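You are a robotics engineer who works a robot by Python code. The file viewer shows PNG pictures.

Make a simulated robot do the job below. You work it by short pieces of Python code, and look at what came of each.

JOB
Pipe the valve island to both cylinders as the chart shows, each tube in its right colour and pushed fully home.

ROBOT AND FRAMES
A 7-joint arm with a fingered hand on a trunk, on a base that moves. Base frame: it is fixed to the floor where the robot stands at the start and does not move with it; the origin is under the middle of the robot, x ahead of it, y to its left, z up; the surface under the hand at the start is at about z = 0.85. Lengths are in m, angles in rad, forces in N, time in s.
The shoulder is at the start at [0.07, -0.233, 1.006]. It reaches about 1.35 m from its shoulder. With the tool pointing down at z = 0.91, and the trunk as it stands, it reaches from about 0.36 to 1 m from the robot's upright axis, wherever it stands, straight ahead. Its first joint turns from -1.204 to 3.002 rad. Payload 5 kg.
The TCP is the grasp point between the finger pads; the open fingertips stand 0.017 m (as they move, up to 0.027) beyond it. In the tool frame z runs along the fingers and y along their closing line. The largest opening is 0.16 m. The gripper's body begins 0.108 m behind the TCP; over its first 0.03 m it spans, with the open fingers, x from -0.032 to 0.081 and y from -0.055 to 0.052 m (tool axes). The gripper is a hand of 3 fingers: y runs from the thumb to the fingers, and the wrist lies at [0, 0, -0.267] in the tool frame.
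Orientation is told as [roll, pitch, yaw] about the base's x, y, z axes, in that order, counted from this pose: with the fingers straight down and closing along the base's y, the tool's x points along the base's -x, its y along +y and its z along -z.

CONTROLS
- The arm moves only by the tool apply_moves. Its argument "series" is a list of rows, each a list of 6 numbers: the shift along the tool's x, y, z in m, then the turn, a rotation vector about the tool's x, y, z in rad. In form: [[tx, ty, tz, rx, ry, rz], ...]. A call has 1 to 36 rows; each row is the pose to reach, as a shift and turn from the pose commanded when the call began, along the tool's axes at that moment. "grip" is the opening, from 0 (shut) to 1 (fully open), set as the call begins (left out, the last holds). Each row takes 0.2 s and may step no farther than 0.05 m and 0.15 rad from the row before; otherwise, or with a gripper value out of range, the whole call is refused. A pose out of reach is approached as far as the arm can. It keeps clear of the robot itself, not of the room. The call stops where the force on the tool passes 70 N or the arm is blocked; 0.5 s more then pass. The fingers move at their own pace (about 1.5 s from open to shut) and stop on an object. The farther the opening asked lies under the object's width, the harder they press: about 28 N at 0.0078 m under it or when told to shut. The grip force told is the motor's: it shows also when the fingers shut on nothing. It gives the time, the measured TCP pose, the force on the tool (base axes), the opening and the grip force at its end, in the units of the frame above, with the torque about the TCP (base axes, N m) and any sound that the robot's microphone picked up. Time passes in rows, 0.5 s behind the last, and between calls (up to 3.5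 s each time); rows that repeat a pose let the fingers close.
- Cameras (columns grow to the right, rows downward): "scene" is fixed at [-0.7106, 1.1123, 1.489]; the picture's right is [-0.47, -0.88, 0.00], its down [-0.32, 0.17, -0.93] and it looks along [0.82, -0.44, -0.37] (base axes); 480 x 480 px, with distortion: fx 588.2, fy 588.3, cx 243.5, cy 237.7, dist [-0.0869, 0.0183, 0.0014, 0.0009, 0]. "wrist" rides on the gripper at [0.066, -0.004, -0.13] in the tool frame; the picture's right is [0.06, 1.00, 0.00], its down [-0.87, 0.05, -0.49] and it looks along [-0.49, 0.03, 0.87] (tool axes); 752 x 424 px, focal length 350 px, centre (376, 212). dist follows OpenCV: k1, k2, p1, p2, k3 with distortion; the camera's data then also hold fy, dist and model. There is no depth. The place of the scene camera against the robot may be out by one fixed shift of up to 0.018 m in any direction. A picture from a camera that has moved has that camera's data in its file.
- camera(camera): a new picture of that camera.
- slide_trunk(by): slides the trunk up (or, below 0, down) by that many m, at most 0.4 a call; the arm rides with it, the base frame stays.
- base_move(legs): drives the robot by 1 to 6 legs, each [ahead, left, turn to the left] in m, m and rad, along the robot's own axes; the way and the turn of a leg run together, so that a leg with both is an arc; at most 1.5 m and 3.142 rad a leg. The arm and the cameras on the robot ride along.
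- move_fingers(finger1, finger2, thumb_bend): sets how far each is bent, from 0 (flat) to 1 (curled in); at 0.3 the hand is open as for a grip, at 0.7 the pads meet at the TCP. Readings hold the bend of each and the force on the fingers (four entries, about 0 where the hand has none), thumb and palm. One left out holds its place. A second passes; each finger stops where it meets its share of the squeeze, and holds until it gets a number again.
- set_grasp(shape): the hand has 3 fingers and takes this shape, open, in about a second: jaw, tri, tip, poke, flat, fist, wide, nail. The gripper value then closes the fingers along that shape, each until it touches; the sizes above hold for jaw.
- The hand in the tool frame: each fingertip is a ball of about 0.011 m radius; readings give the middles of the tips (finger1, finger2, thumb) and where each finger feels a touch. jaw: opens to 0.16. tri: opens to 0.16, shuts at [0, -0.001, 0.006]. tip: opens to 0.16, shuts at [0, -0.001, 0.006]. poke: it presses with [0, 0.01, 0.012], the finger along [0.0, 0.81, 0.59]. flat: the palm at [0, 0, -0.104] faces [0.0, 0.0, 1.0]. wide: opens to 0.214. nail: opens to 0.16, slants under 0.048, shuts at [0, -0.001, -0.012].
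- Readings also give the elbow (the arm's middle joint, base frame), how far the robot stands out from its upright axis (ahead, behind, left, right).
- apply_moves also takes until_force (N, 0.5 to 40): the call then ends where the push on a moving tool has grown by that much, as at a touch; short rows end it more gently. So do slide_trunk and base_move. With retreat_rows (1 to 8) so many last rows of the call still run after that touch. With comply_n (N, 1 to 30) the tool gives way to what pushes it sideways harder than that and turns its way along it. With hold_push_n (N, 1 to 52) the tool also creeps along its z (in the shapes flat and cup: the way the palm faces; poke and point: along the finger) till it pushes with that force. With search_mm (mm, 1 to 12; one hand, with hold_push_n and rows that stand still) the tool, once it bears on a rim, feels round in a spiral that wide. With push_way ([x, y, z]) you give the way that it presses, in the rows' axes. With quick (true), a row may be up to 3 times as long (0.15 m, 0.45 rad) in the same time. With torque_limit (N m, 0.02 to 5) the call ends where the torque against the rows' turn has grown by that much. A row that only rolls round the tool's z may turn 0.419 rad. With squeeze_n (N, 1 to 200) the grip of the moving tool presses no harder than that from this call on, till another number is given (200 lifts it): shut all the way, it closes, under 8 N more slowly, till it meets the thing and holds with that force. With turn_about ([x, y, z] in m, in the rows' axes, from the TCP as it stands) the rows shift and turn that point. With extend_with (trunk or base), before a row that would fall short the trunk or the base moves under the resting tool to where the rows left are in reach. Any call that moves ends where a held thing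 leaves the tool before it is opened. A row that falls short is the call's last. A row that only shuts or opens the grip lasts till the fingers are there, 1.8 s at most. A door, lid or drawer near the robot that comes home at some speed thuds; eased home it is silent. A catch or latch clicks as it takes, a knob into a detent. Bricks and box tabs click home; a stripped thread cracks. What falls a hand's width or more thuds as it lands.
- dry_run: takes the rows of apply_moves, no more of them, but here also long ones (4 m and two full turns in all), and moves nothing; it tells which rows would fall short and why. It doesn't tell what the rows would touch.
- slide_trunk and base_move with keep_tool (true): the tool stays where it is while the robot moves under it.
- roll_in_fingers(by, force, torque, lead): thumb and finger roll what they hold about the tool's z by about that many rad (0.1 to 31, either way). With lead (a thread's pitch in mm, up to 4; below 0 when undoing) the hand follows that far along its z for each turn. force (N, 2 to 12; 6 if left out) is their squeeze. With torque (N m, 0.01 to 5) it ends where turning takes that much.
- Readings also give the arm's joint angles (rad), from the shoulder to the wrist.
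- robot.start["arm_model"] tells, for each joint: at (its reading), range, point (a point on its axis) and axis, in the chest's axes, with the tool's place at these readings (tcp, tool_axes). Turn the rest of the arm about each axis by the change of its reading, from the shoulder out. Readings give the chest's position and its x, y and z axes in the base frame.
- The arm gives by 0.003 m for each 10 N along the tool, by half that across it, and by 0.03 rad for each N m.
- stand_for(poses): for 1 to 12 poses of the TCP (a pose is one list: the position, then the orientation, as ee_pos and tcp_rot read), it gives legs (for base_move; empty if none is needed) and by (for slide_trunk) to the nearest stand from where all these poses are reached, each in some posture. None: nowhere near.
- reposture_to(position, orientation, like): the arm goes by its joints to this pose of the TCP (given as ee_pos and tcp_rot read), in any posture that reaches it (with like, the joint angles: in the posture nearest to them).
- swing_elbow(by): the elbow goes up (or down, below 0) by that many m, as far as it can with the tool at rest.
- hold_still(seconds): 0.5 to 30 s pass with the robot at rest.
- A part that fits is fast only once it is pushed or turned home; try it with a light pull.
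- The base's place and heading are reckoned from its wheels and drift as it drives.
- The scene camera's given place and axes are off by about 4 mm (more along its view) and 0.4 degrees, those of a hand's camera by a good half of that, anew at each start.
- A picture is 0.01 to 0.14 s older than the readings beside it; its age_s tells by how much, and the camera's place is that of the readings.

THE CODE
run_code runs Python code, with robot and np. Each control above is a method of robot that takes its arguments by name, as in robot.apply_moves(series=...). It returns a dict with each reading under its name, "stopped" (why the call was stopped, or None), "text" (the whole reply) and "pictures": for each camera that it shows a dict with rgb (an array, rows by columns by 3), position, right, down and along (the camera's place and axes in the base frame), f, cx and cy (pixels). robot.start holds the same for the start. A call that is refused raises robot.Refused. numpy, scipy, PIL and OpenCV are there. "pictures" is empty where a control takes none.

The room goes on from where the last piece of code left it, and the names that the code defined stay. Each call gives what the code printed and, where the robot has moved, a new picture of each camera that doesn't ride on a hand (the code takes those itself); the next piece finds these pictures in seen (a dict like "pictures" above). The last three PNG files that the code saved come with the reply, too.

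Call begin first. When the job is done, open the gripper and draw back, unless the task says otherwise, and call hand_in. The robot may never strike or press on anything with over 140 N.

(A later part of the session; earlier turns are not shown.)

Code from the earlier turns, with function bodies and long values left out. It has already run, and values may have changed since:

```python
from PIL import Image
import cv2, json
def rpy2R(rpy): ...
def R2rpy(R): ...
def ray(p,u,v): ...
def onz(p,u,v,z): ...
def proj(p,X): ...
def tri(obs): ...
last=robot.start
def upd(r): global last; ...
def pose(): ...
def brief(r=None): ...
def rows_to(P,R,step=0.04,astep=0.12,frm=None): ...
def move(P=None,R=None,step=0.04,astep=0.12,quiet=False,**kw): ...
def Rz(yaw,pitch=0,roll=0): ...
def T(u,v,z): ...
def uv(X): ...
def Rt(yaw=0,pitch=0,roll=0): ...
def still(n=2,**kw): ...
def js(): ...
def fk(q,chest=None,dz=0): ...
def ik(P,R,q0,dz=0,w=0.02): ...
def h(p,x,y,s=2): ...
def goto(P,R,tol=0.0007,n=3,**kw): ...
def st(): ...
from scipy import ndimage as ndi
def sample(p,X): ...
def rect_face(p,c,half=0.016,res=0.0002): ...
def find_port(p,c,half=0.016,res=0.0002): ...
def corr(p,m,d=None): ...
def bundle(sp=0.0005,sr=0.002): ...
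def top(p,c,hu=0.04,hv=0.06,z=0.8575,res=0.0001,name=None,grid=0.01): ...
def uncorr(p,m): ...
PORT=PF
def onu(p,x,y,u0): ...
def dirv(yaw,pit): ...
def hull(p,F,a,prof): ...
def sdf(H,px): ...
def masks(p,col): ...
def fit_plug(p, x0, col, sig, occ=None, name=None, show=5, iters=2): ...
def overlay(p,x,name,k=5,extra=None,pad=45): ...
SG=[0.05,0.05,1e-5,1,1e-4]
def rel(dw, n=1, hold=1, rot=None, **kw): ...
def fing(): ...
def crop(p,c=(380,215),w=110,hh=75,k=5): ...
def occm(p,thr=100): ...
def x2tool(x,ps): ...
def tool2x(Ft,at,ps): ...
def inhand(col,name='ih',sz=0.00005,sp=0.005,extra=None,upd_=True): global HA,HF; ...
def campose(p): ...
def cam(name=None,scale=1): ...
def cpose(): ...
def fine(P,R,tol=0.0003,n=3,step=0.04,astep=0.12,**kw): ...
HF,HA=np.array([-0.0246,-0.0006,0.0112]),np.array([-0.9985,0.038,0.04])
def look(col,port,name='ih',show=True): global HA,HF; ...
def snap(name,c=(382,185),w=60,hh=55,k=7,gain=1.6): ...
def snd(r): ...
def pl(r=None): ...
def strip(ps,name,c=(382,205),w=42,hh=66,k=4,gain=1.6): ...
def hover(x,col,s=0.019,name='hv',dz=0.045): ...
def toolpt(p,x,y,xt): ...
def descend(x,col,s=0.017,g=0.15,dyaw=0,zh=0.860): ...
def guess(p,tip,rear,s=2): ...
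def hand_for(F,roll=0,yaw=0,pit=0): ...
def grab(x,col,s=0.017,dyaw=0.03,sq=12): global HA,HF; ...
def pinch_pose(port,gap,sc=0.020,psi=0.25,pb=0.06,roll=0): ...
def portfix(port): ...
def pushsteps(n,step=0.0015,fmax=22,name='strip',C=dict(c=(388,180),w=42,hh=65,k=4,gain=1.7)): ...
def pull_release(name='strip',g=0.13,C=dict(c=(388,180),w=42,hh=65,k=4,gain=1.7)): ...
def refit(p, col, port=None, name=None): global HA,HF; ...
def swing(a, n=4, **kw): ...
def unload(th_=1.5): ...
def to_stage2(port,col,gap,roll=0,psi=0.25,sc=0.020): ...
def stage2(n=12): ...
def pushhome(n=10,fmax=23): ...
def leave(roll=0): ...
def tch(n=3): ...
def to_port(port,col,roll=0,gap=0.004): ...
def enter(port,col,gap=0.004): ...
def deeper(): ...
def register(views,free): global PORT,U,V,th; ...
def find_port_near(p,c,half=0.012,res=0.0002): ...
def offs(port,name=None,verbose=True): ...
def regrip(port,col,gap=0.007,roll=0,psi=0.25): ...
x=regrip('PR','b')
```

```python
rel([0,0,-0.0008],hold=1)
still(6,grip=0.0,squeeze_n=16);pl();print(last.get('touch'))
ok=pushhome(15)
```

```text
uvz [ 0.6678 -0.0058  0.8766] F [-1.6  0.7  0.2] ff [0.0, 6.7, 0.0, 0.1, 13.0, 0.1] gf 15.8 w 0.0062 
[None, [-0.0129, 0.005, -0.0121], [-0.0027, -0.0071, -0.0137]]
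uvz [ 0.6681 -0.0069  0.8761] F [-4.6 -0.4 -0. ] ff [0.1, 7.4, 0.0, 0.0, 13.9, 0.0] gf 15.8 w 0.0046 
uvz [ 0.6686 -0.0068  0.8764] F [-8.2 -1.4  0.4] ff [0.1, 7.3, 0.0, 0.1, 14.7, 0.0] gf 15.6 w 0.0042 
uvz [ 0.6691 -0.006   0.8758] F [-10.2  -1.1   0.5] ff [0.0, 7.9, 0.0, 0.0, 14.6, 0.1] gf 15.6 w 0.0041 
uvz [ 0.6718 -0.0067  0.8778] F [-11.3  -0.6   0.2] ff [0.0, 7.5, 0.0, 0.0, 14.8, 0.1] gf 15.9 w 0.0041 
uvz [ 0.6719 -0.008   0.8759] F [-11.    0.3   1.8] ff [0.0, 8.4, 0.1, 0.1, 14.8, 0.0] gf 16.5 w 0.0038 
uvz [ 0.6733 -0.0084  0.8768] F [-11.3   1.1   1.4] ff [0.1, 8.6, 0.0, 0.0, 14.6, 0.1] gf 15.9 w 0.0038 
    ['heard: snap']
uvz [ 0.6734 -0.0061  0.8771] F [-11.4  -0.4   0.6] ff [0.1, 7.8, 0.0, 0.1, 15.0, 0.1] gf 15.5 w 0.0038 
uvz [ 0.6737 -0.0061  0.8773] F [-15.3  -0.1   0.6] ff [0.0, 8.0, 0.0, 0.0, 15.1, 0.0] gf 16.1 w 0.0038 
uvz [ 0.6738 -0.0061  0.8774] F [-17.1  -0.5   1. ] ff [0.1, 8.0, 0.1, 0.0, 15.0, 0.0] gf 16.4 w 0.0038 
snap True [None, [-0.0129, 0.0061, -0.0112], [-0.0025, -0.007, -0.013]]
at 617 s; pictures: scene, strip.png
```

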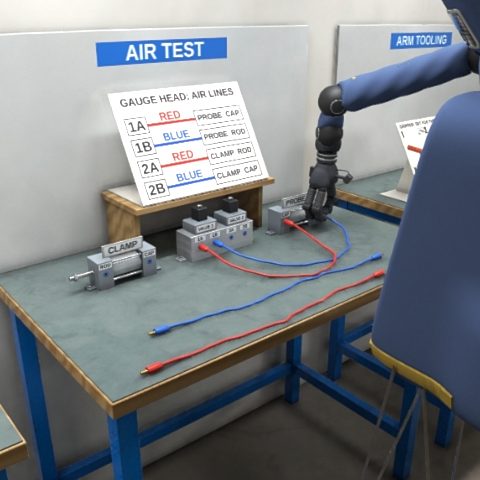

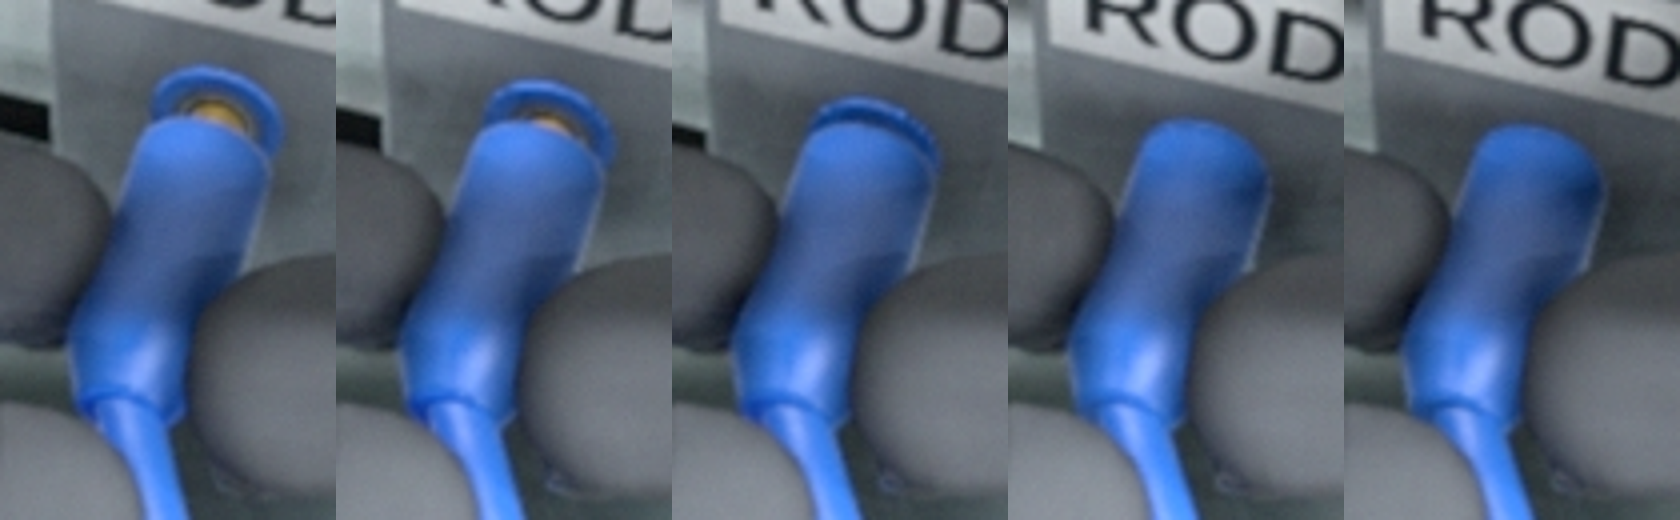

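```python
rel([0.0015,0,0],n=2,hold=2);pl()
pull_release();leave()
move(T(0.55,0.05,1.02),Rt(0,0.0),quiet=True,grip=1.0)
move(T(0.44,0.2,1.10),Rt(0,0.2),quiet=True);still(2);st();p=cam('w2',2)
```

```text
uvz [ 0.6764 -0.0069  0.8781] F [-22.4   0.4   3. ] ff [0.1, 9.0, 0.0, 0.0, 15.2, 0.1] gf 16.2 w 0.0038 
uvz [ 0.6735 -0.0057  0.8779] F [ 5.5 -0.5  0.2] ff [0.1, 7.9, 0.0, 0.1, 14.5, 0.1] gf 15.8 w 0.0036 
uvz [ 0.6733 -0.0069  0.8778] F [ 0.5  0.3 -0.2] ff [0.0, 0.0, 0.0, 0.1, 0.0, 0.0] gf 0.1 w 0.0216 
uvz [ 0.6552 -0.0062  0.9316] F [-0.1  0.2  0.2] ff [0.1, 0.1, 0.0, 0.1, 0.0, 0.0] gf 0.0 w 0.0216 
uvz [0.4386 0.2012 1.1038] rpy [0.003  0.206  0.0033] F [ 0.0554  0.2234 -0.15  ] w 0.1589 gf 0.0 q [2.374, 0.602, -1.988, 2.238, -1.21, 0.75, 1.595]
at 630 s; pictures: scene, strip.png, w2.png
```

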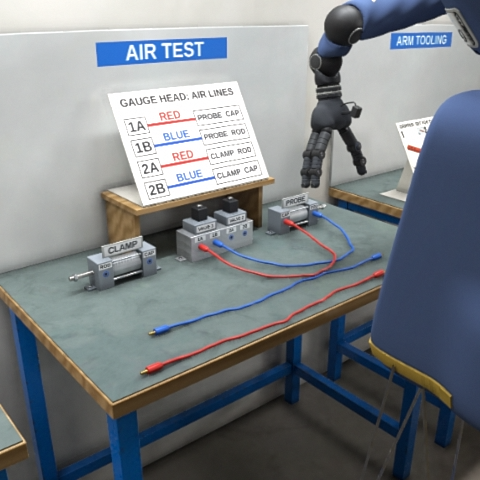

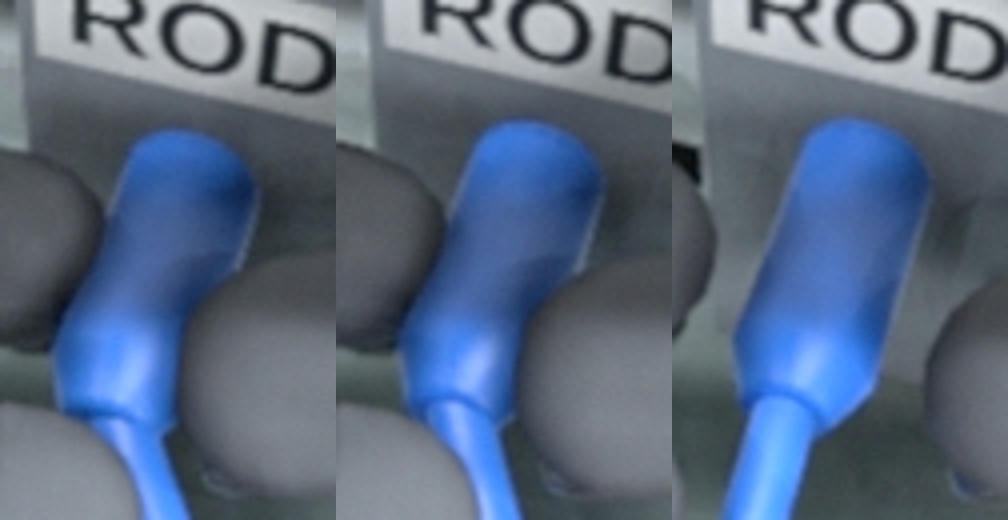

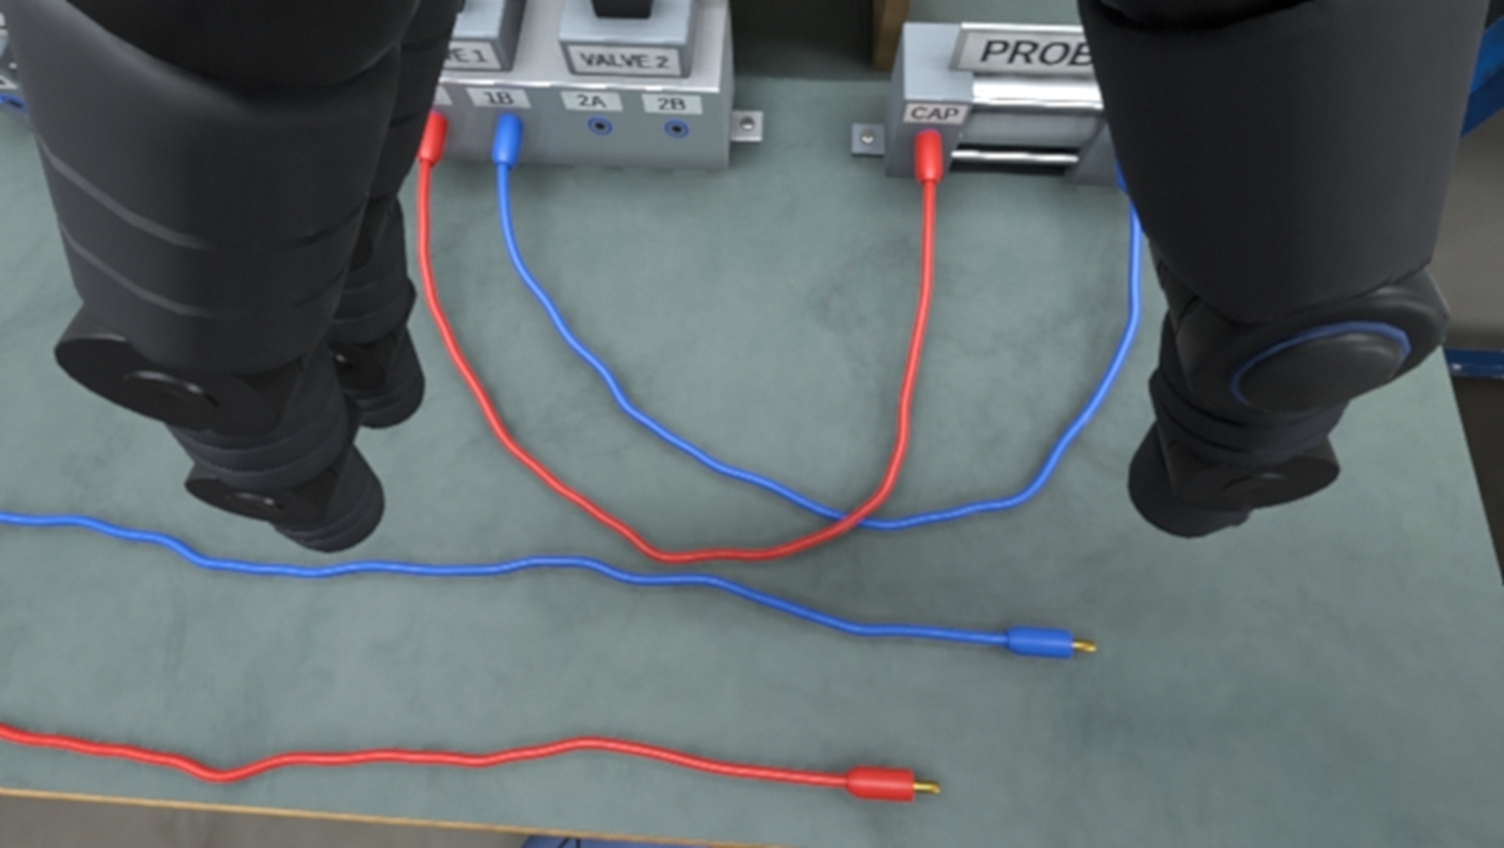

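```python
xr=fit_plug(p,guess(p,(939,788),(845,781)),'r',SG,occ=occm(p,80));print('red2',xr)
XB2=fit_plug(p,guess(p,(1096,647),(1007,639)),'b',SG,occ=occm(p,80));print('blue2',XB2)
G=T(*xr[:3])-0.018*dirv(xr[3],0)
for z in [0.90,0.848]:
    G[2]=z;print(robot.dry_run(series=rows_to(G,Rt(xr[3]),0.05,0.15))['text'].split('\n')[0])
    q,e,m=ik(G,Rt(xr[3]),np.array(last['joint angles']));print('    ',np.round(q,2),round(e,3),round(m,2))
```

```text
red2 [ 0.3392  0.123   0.8583 -1.5734 -0.    ]
blue2 [ 0.4111  0.0406  0.8583 -1.5868 -0.    ]
would fall short: row 8, 9, 10, 11 (row 8: joint 3, 4 at its end (1 is at the shoulder); short by 0.021 m and 0.14 rad; the last pose is in reach with the trunk moved by 0.2 m; with extend_with the robot looks for a place from which the rows are in reach)
     [ 2.38  0.67 -2.57  2.51 -0.75  0.16  3.  ] 0.739 0.0
would fall short: row 8, 9, 10, 11 (row 8: joint 3, 4 at its end (1 is at the shoulder); short by 0.016 m and 0.105 rad; the last pose is in reach with the trunk moved by 0.15 m; with extend_with the robot looks for a place from which the rows are in reach)
     [ 2.25  0.67 -2.57  2.51 -0.74  0.01  3.  ] 0.666 0.0
at 630 s; pictures: scene
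```

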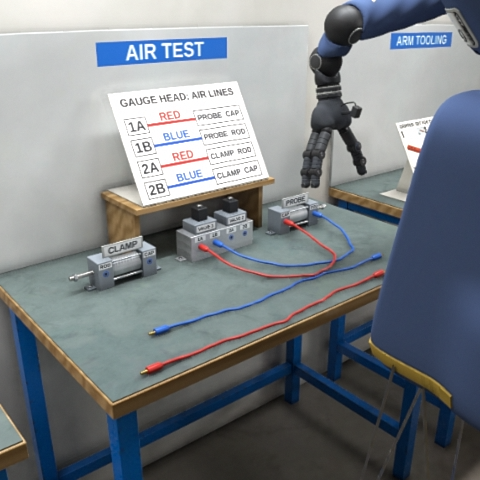

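```python
q0=np.array([2.2,0.8,-2.2,2.0,-1.2,0.3,1.3])
tg=dict(r2=(T(0.339,0.141,0.85),Rt(-1.55)),r2h=(T(0.339,0.141,0.92),Rt(-1.55)),b2=(T(0.411,0.058,0.85),Rt(-1.56)),A2=(T(0.68,0.317,0.88),Rt(0.25,-0.06,0.25)),B2=(T(0.68,0.269,0.88),Rt(0.25,-0.06,0.33)))
for du,dv in [(-0.08,0),(-0.12,0),(-0.12,0.08),(-0.16,0.08),(-0.08,0.12)]:
    print(du,dv)
    for n,(P,R) in tg.items():
        q,e,m=ik(P-T(du,dv,0),R,q0+(np.array([0,0,0,0,0,0,1.2]) if n[0] in 'rb' else 0));print('   ',n,np.round(q,2),round(e,3),round(m,2))
```

```text
-0.08 0
    r2 [ 1.61  0.86 -1.65  2.39 -1.47  0.02  3.  ] 0.359 0.0
    r2h [ 1.78  0.87 -1.66  2.41 -1.47  0.19  3.  ] 0.417 0.0
    b2 [ 1.99  0.87 -2.13  2.29 -1.22  0.05  2.91] 0.0 0.09
    A2 [ 1.82  0.42 -1.96  1.58 -1.04  0.33  0.96] 0.0 0.43
    B2 [ 1.79  0.53 -1.93  1.6  -1.03  0.36  0.88] 0.0 0.44
-0.12 0
    r2 [ 1.64  0.82 -1.68  2.32 -1.47  0.02  3.  ] 0.209 0.0
    r2h [ 1.8   0.82 -1.7   2.33 -1.47  0.17  3.  ] 0.259 0.0
    b2 [ 1.97  0.84 -2.13  2.2  -1.22  0.07  2.85] 0.0 0.15
    A2 [ 1.82  0.37 -1.97  1.46 -1.05  0.38  0.89] 0.0 0.42
    B2 [ 1.79  0.48 -1.94  1.48 -1.03  0.41  0.82] 0.0 0.43
-0.12 0.08
    r2 [ 2.    0.88 -2.14  2.36 -1.22  0.03  2.96] 0.0 0.05
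    r2h [ 2.16  0.88 -2.15  2.38 -1.24  0.17  2.98] 0.0 0.03
    b2 [ 2.    0.99 -2.15  2.17 -1.26  0.07  2.68] 0.0 0.2
    A2 [ 1.83  0.48 -1.99  1.5  -1.06  0.38  0.81] 0.0 0.4
    B2 [ 1.8   0.58 -1.97  1.49 -1.05  0.43  0.72] 0.0 0.41
-0.16 0.08
    r2 [ 1.98  0.86 -2.13  2.27 -1.22  0.05  2.9 ] 0.0 0.11
    r2h [ 2.14  0.85 -2.15  2.29 -1.24  0.18  2.91] 0.0 0.09
    b2 [ 1.98  0.94 -2.15  2.08 -1.25  0.09  2.64] 0.0 0.21
    A2 [ 1.82  0.43 -2.01  1.36 -1.07  0.44  0.75] 0.0 0.4
    B2 [ 1.8   0.52 -1.99  1.36 -1.06  0.49  0.66] 0.0 0.41
-0.08 0.12
    r2 [ 2.03  0.99 -2.17  2.44 -1.25 -0.    2.92] 0.0 0.07
    r2h [ 2.2   0.99 -2.18  2.46 -1.28  0.16  2.94] 0.0 0.05
    b2 [ 2.02  1.1  -2.17  2.24 -1.31  0.04  2.63] 0.0 0.16
    A2 [ 1.84  0.59 -1.99  1.62 -1.07  0.34  0.82] 0.0 0.4
    B2 [ 1.82  0.68 -1.96  1.61 -1.07  0.4   0.73] 0.0 0.4
at 630 s; pictures: none, as the robot has not moved
```

```python
move(T(0.55,0.2,1.08),Rt(0,0),quiet=True)
r=upd(robot.base_move(legs=[[-0.14,0.16,0]]));print(r['stopped'],r['robot x, y, heading']);st()
register([(0.57,0.29,1.0,0,0),(0.61,0.27,0.96,0,-0.25),(0.58,0.2,0.98,0.5,-0.2),(0.58,0.36,0.98,-0.4,-0.2),(0.58,0.55,0.98,0.3,-0.2),(0.60,0.64,0.96,0,-0.2)],['A2','B2','CC','CR'])
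st()
```

```text
None [-0.3078, 0.4359, 0.199]
uvz [0.4158 0.3575 1.0739] rpy [ 0.005   0.006  -0.0067] F [-0.4516 -0.2147 -0.2   ] w 0.1589 gf 0.0 q [2.339, 0.559, -2.07, 2.117, -1.19, 0.515, 1.499]
13 ['A2', 'B2', 'A2', 'B2', 'A2', 'B2', 'A2', 'B2', 'CC', 'CC', 'CR', 'CC', 'CR']
shift [ 0.001  -0.0016 -0.0003 -0.0004] rms 0.4757810383976693
0.19933564444653426 {'CR': array([0.7036, 0.6935, 0.8883]), 'CC': array([0.7033, 0.5733, 0.8886]), 'A1': array([0.7031, 0.4192, 0.8889]), 'B1': array([0.703 , 0.3714, 0.8889]), 'A2': array([0.703 , 0.3156, 0.8889]), 'B2': array([0.7029, 0.2677, 0.889 ]), 'PC': array([0.7033, 0.1137, 0.8886]), 'PR': array([ 0.7033, -0.0062,  0.8885])}
uvz [0.5998 0.6402 0.9581] rpy [ 0.     -0.194  -0.0013] F [0.0635 0.3647 0.06  ] w 0.1589 gf 0.1 q [1.99, 0.051, -1.969, 1.548, -1.19, 0.229, 1.494]
at 647 s; pictures: scene
```

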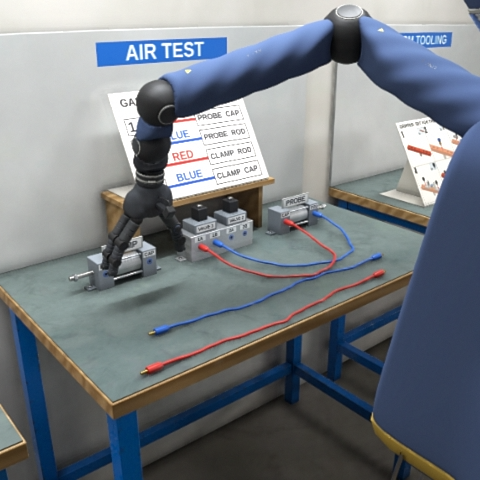

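```python
move(T(0.5,0.4,1.0),Rt(-0.3),quiet=True,grip=0.15)
move(T(0.36,0.16,0.96),Rt(-1.4),quiet=True);st()
x=hover(xr+[0.001,-0.0015,0,0,0],'r',s=0.018,dz=0.035);st()
p=cam('w',1)
```

```text
uvz [0.3608 0.1608 0.9607] rpy [-0.002  -0.007  -1.4003] F [ 0.2168  0.5683 -0.4   ] w 0.0239 gf 0.1 q [2.251, 0.958, -2.175, 2.283, -1.319, 0.258, 2.639]
plug [ 0.3386  0.1203  0.8583 -1.574  -0.    ]
uvz [0.3404 0.1396 0.8932] rpy [-0.001   0.003  -1.5723] F [ 0.1565 -0.1847 -0.23  ] w 0.024 gf 0.0 q [2.168, 1.025, -2.222, 2.316, -1.278, 0.131, 2.782]
at 653 s; pictures: scene, hv.png, w.png
```

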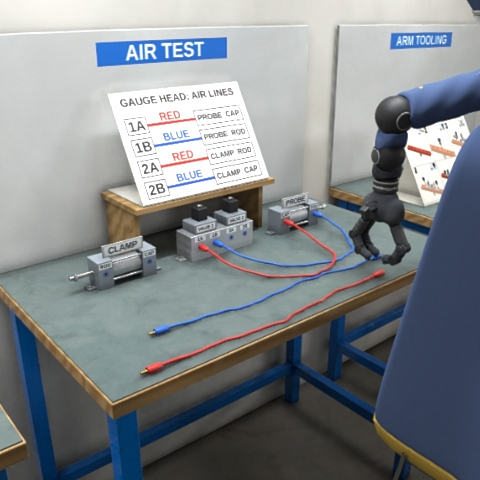

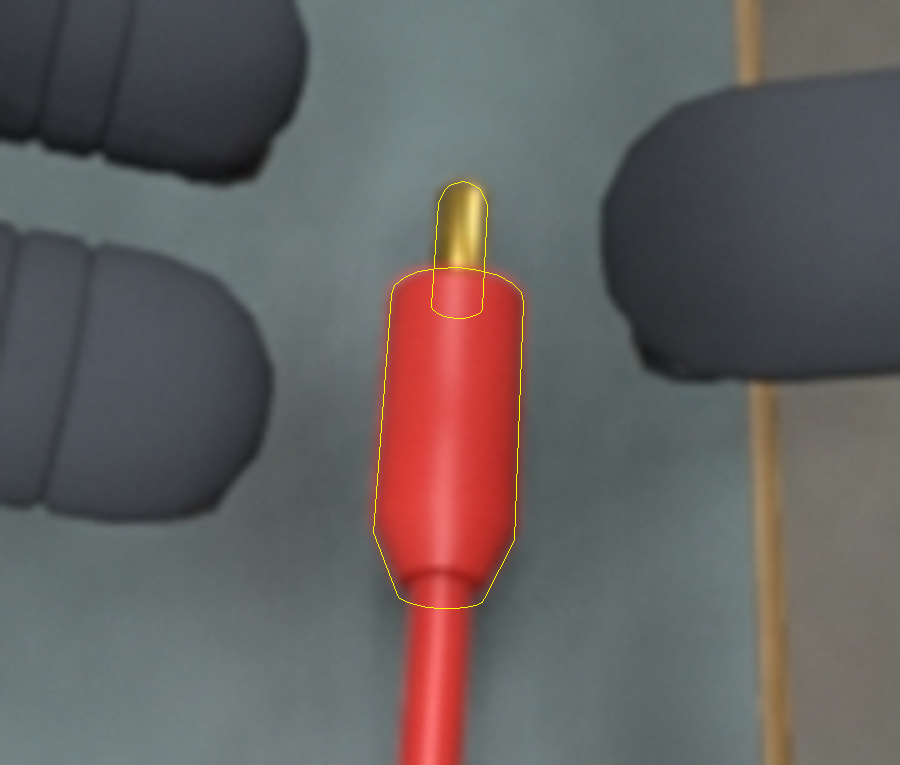

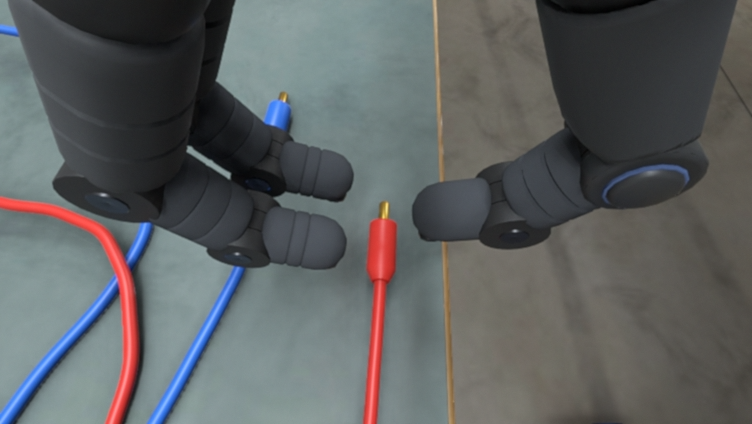

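```python
x=grab(x,'r',s=0.018,sq=6);HM=HF-0.015*HA
rel([0,0,0.06],n=4,hold=0)
move(T(0.55,0.165,0.92),Rt(-1.15),step=0.025,astep=0.1,quiet=True);pl()
move(T(0.60,0.25,0.905),Rt(-0.55),step=0.02,astep=0.1,quiet=True);pl()
to_port('A2','r',roll=0.27)
```

```text
corr [ 0.5819  1.1609  2.4333 -1.3078 -5.7961  4.3339]
corr [ 0.2131 -0.0716  0.3923 -1.8427  7.2426  6.5823]
uvz [0.3395 0.1392 0.8489] F [-0.1  0.2  1.2] ff [0.4, 0.0, 0.1, 0.1, 1.1, 0.0] gf 0.0 w 0.0239 
tool F [-18.7248  -1.4732  -8.8945]
uvz [0.3394 0.1396 0.8487] F [0.3 0.1 3. ] ff [2.7, 4.2, 0.1, 0.1, 4.7, 0.1] gf 4.8 w 0.009 
on bench [-18.7742  -1.7994  -9.191 ] [-0.9971 -0.0761  0.0059]
uvz [0.3402 0.1388 0.8558] F [-0.3 -0.3  0.2] ff [1.8, 2.7, 0.1, 0.1, 4.9, 0.1] gf 6.0 w 0.0082 
tips [[0.0146, 0.0128, -0.0126], [-0.0153, 0.0151, -0.0121], [-0.0002, -0.0167, -0.0131]] ff [1.8, 2.7, 0.1, 0.1, 4.9, 0.1] bend [0.73, 0.73, 0.59] w 0.0082 gf 6.0
[[0.0121, 0.0047, -0.0101], [-0.0147, 0.0056, -0.0108], [-0.0019, -0.0074, -0.0093]]
plug x [ 0.3395  0.1195  0.865  -1.6229  0.0012] | tool F [-18.5716  -1.6007  -9.0017] yaw -0.081 pitch -0.006
uvz [0.5482 0.1655 0.9189] F [ 0.3  0.5 -0.8] ff [1.9, 2.7, 0.0, 0.0, 5.0, 0.0] gf 6.0 w 0.0077 
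uvz [0.5997 0.2511 0.9058] F [-0.4 -0.4 -0.9] ff [1.8, 2.7, 0.1, 0.0, 4.9, 0.0] gf 6.3 w 0.0077 
uvz [0.6494 0.3182 0.8802] F [-0.6 -0.6 -0.7] ff [1.7, 2.6, 0.0, 0.0, 5.0, 0.0] gf 5.7 w 0.0077 
[[0.0125, 0.0042, -0.0104], [-0.014, 0.0054, -0.0096], [-0.0003, -0.0077, -0.0101]]
q 0.92/0.88 [ 0.1 -1. ] tip-port mm [-20.4  -0.8   0.2] axis [ 1.    -0.006 -0.005]
mid [-3.6738 -0.4011 -9.1227] yaw -0.086 pitch -0.012 tip [-32.564   -2.8973  -8.7631]
at 674 s; pictures: scene, ih.png, rf.png, w.png
```

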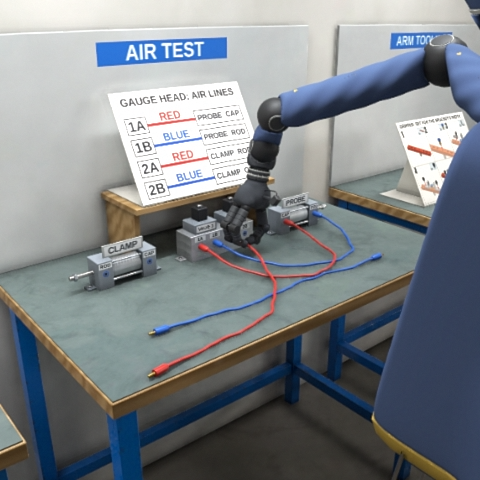

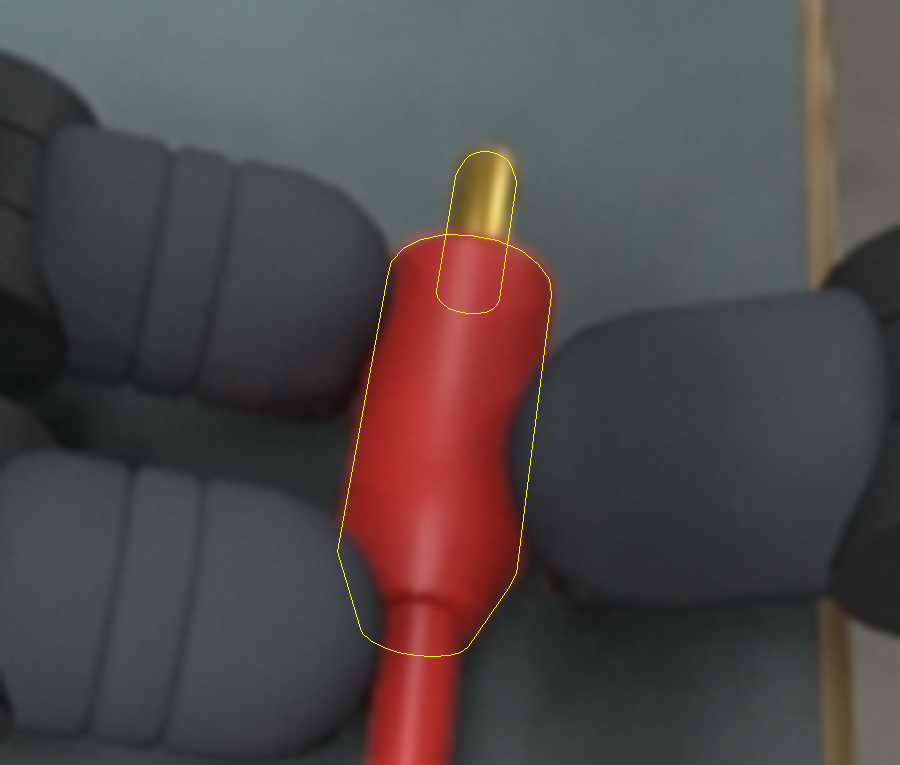

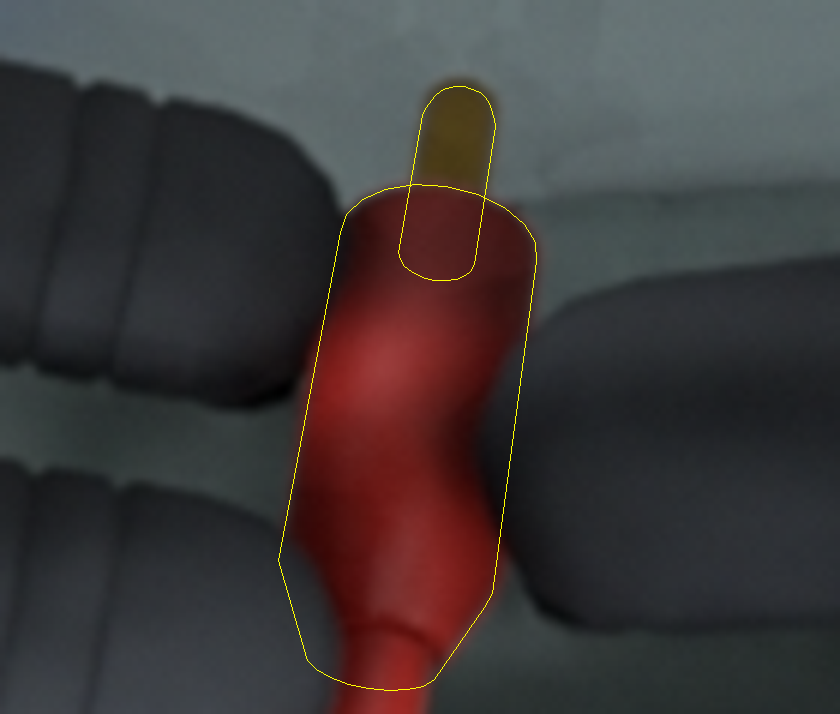

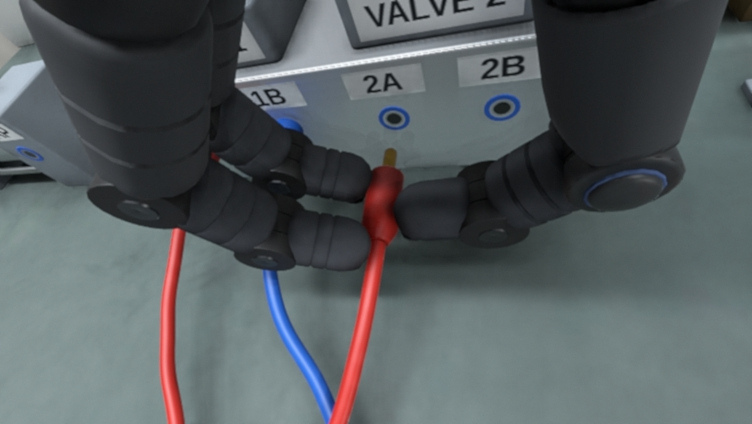

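```python
enter('A2','r')
```

```text
q 0.92/0.88 [ 0.1 -1. ] tip-port mm [-20.3  -0.9   0.1] axis [ 1.    -0.009 -0.013]
q 0.84/0.77 [-0.2 -0.6] tip-port mm [-3.3 -0.1 -1.5] axis [ 1.    -0.007 -0.013]
q 0.87/0.75 [-0.2 -0.6] tip-port mm [-3.9  0.2  0.3] axis [ 1.    -0.007 -0.012]
uvz [0.6722 0.3193 0.8816] F [-0.5 -0.6 -0.6] ff [1.6, 2.2, 0.1, 0.0, 5.4, 0.0] gf 5.6 w 0.0072 
q 0.82/0.65 [-0.1 -0.3] tip-port mm [3.  0.4 0.8] axis [ 1.    -0.001 -0.013]
uvz [0.6746 0.3192 0.8805] F [-3.8 -0.1  0.3] ff [1.7, 2.7, 0.0, 0.0, 5.5, 0.1] gf 5.9 w 0.0072 
uvz [0.6758 0.3186 0.8811] F [-2.7 -0.4 -0.3] ff [1.7, 2.3, 0.0, 0.1, 6.0, 0.1] gf 6.8 w 0.0072 
uvz [0.6764 0.3194 0.8809] F [-3.5 -0.7  0.3] ff [1.6, 2.6, 0.0, 0.0, 5.8, 0.0] gf 6.1 w 0.0072 
uvz [0.6776 0.3179 0.8806] F [-5.9 -1.3  0.5] ff [1.9, 2.3, 0.1, 0.0, 6.2, 0.1] gf 5.9 w 0.0072 
[[0.012, 0.0053, -0.009], [-0.0132, 0.0045, -0.0105], [-0.0012, -0.0077, -0.0102]]
at 683 s; pictures: scene, strip.png
```

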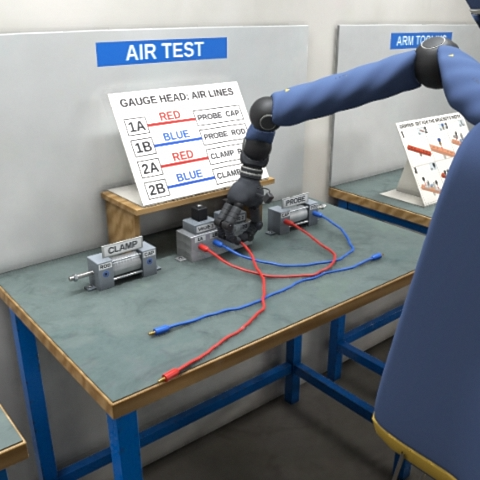

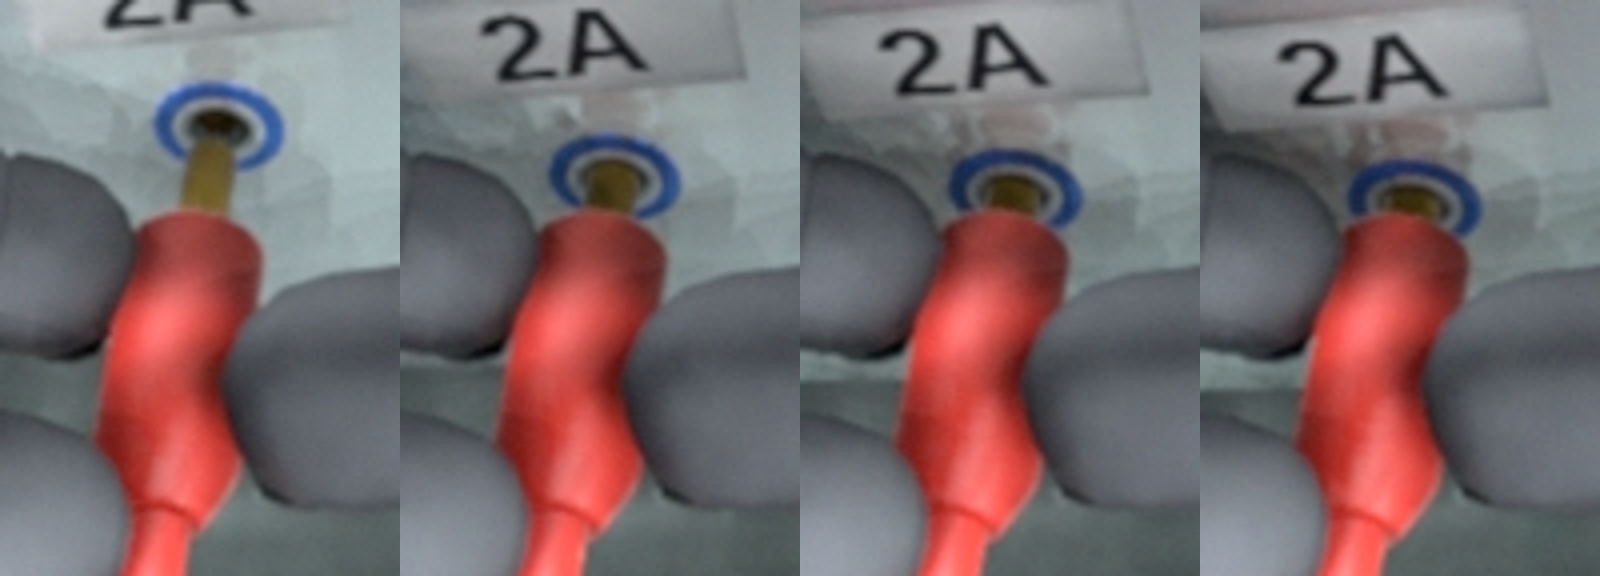

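```python
def sc(name='sc',c=(190,365),w=70,hh=45,k=8):
    s=robot.camera(camera='scene')['pictures']['scene'];im=crop(s,c,w,hh,k)
    if name: im.save(name+'.png')
    return im
s1=sc(None)
unload();still(4,grip=0.13)
rel([-0.003,0,0],n=2,hold=0)
P,R=pinch_pose('A2',0.007,psi=0.21,pb=0.08,roll=0.27)
rows=rows_to(P,R,0.003,0.05,frm=(portfix('A2'),cpose()[1]))
upd(robot.apply_moves(series=rows+[rows[-1]]*2,until_force=3));pl()
p=cam('rg',0)
x=fit_plug(p,np.r_[PORT['A2']-[0.007,0,0],0,0],'r',[0.01,0.01,1e-5,1,1e-4],occ=occm(p,70));overlay(p,x,'rg',6,pad=35)
Ft,at=x2tool(x,p['pose']);pp=Ft-0.02*at;print('pinch pt',pp*1000)
if np.linalg.norm(pp-[-0.0075,-0.001,-0.0118])<0.002:
    still(5,grip=0.0,squeeze_n=16);pl()
    ok=pushhome(15)
Image.fromarray(np.vstack([np.array(s1),np.array(sc(None))])).save('sc.png')
```

```text
uvz [0.6771 0.3177 0.8807] F [ 0.  -1.1  0. ] ff [1.5, 2.3, 0.0, 0.1, 5.6, 0.0] gf 4.2 w 0.0072 
uvz [0.6696 0.3191 0.8779] F [ 0.2 -0.1 -0.6] ff [0.1, 0.0, 0.0, 0.0, 0.0, 0.0] gf 0.0 w 0.0192 
pinch pt [ -7.6813   0.1181 -11.6202]
uvz [0.6696 0.3174 0.8781] F [-1.4  0.2  0.1] ff [0.1, 7.1, 0.0, 0.0, 13.6, 0.0] gf 16.0 w 0.0045 
uvz [0.67   0.3173 0.8785] F [-4.9 -0.4 -0.1] ff [0.0, 7.7, 0.1, 0.1, 14.7, 0.0] gf 16.4 w 0.0032 
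uvz [0.6701 0.3181 0.8787] F [-8.3 -0.4  0. ] ff [0.1, 7.8, 0.0, 0.1, 14.7, 0.1] gf 15.7 w 0.0032 
uvz [0.6702 0.3176 0.8775] F [-10.   -0.9   0.1] ff [0.0, 7.9, 0.1, 0.0, 14.7, 0.0] gf 16.3 w 0.0032 
uvz [0.6732 0.318  0.8769] F [-12.7  -1.4  -0.5] ff [0.0, 7.9, 0.0, 0.0, 14.9, 0.1] gf 16.1 w 0.0032 
uvz [0.6738 0.3176 0.8775] F [-10.3  -0.7   1.3] ff [0.0, 8.5, 0.0, 0.1, 16.1, 0.0] gf 16.0 w 0.0031 
uvz [0.676  0.317  0.8774] F [-9.5  0.6  0.9] ff [0.0, 8.8, 0.0, 0.1, 15.0, 0.1] gf 16.1 w 0.0031 
    ['heard: snap']
uvz [0.6765 0.3173 0.8775] F [-12.    0.5   1.2] ff [0.0, 8.5, 0.1, 0.1, 15.5, 0.0] gf 16.0 w 0.0031 
uvz [0.6767 0.3186 0.8801] F [-14.8  -0.9   0.7] ff [0.0, 7.8, 0.1, 0.0, 15.9, 0.1] gf 16.0 w 0.0031 
uvz [0.6772 0.3179 0.8782] F [-18.9  -0.3   0.9] ff [0.0, 8.8, 0.0, 0.0, 15.2, 0.1] gf 16.2 w 0.0031 
snap True [None, [-0.0134, 0.0059, -0.0092], [-0.0029, -0.0071, -0.0123]]
at 703 s; pictures: scene, rg.png, strip.png, sc.png
```

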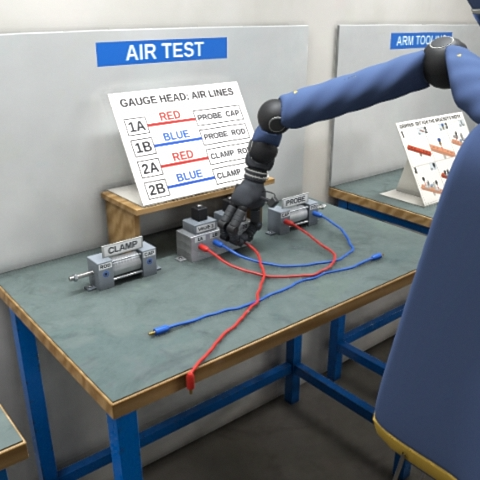

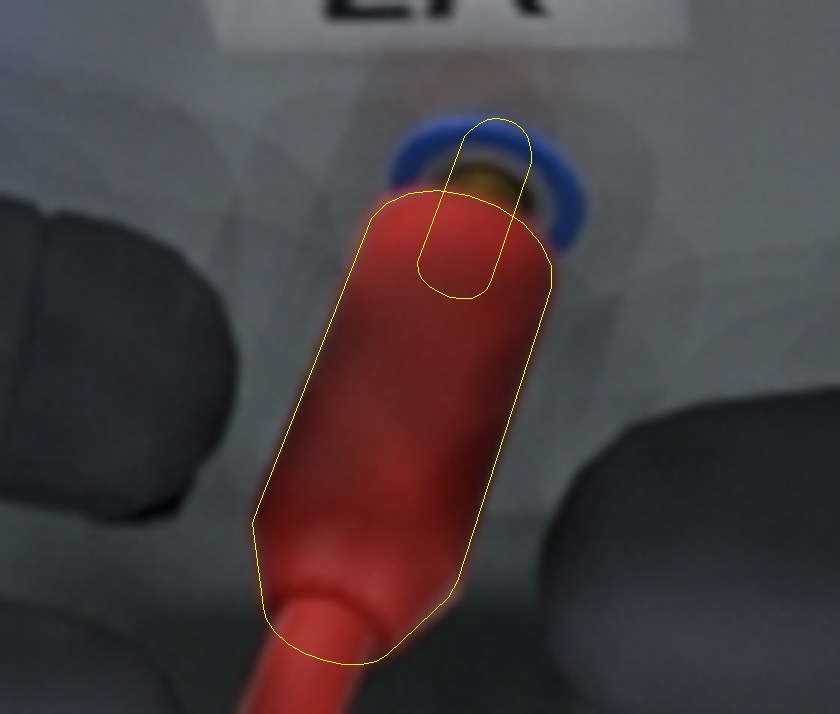

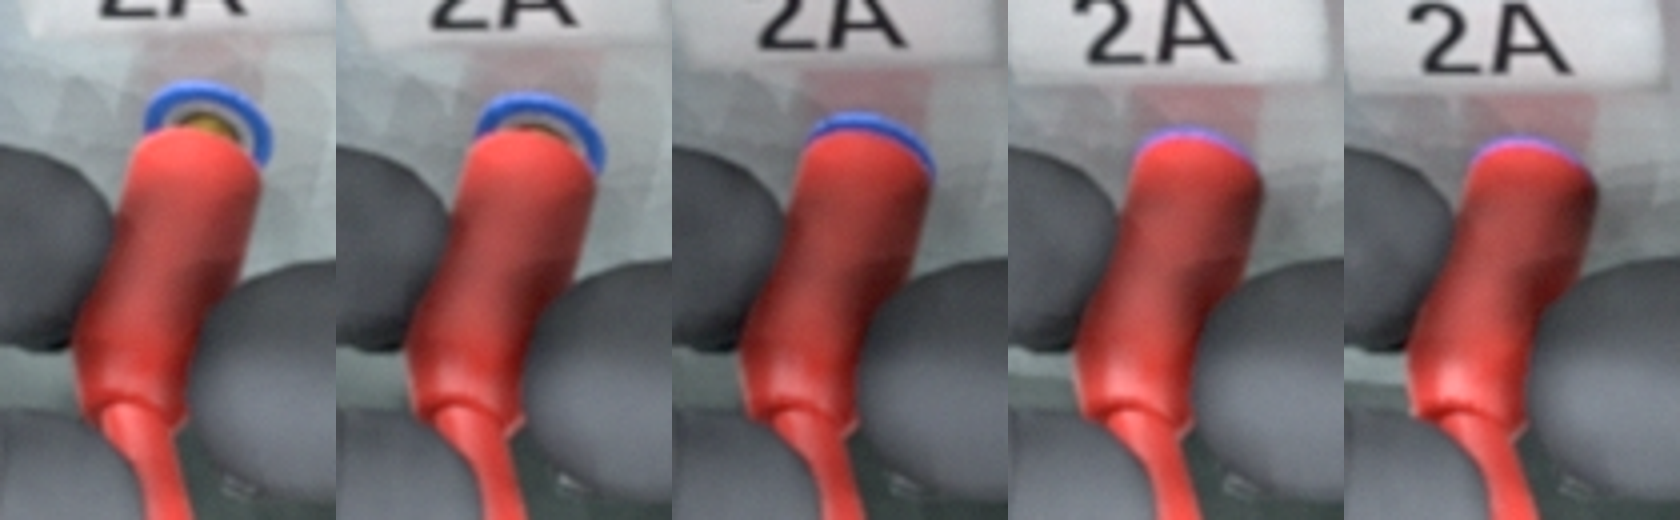

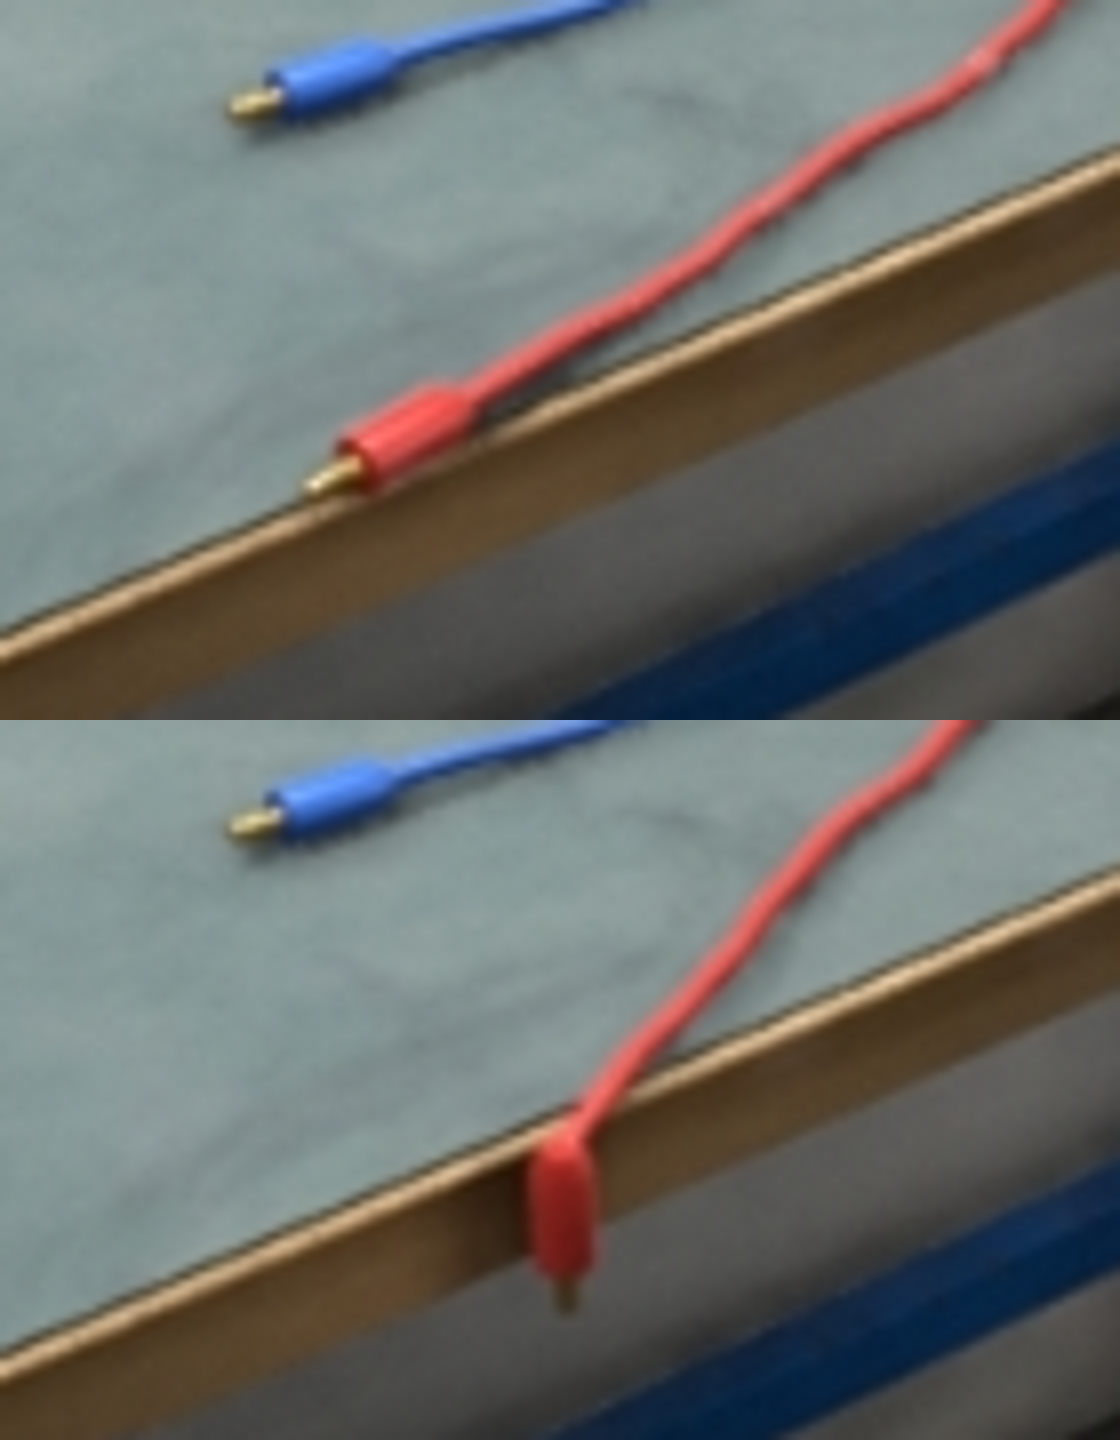

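```python
rel([0.001,0,0],n=1,hold=2);pl()
pull_release();leave(0.27)
move(T(0.55,0.40,1.0),Rt(0,0.0),quiet=True,grip=1.0)
move(T(0.36,0.58,1.03),Rt(0,0.3),quiet=True);still(1);st();p=cam('w2',2)
```

```text
uvz [0.6777 0.3179 0.8783] F [-21.6  -0.4   0.8] ff [0.0, 8.9, 0.0, 0.1, 15.6, 0.0] gf 16.4 w 0.0032 
uvz [0.6759 0.3182 0.8787] F [ 4.9 -0.5  0.5] ff [0.0, 8.5, 0.0, 0.0, 15.4, 0.1] gf 16.3 w 0.003 
uvz [0.6764 0.3178 0.8781] F [-0.1  0.3  0.7] ff [0.1, 0.1, 0.0, 0.0, 0.0, 0.0] gf 0.1 w 0.0217 
uvz [0.6565 0.3031 0.9311] F [0.8 0.  0.8] ff [0.0, 0.0, 0.0, 0.0, 0.0, 0.1] gf 0.0 w 0.0217 
uvz [0.3597 0.5761 1.0294] rpy [ 0.008   0.306  -0.0003] F [-0.3277 -0.1072 -0.18  ] w 0.16 gf 0.1 q [2.077, 0.225, -1.85, 1.895, -1.218, 0.714, 1.686]
at 717 s; pictures: scene, strip.png, w2.png
```

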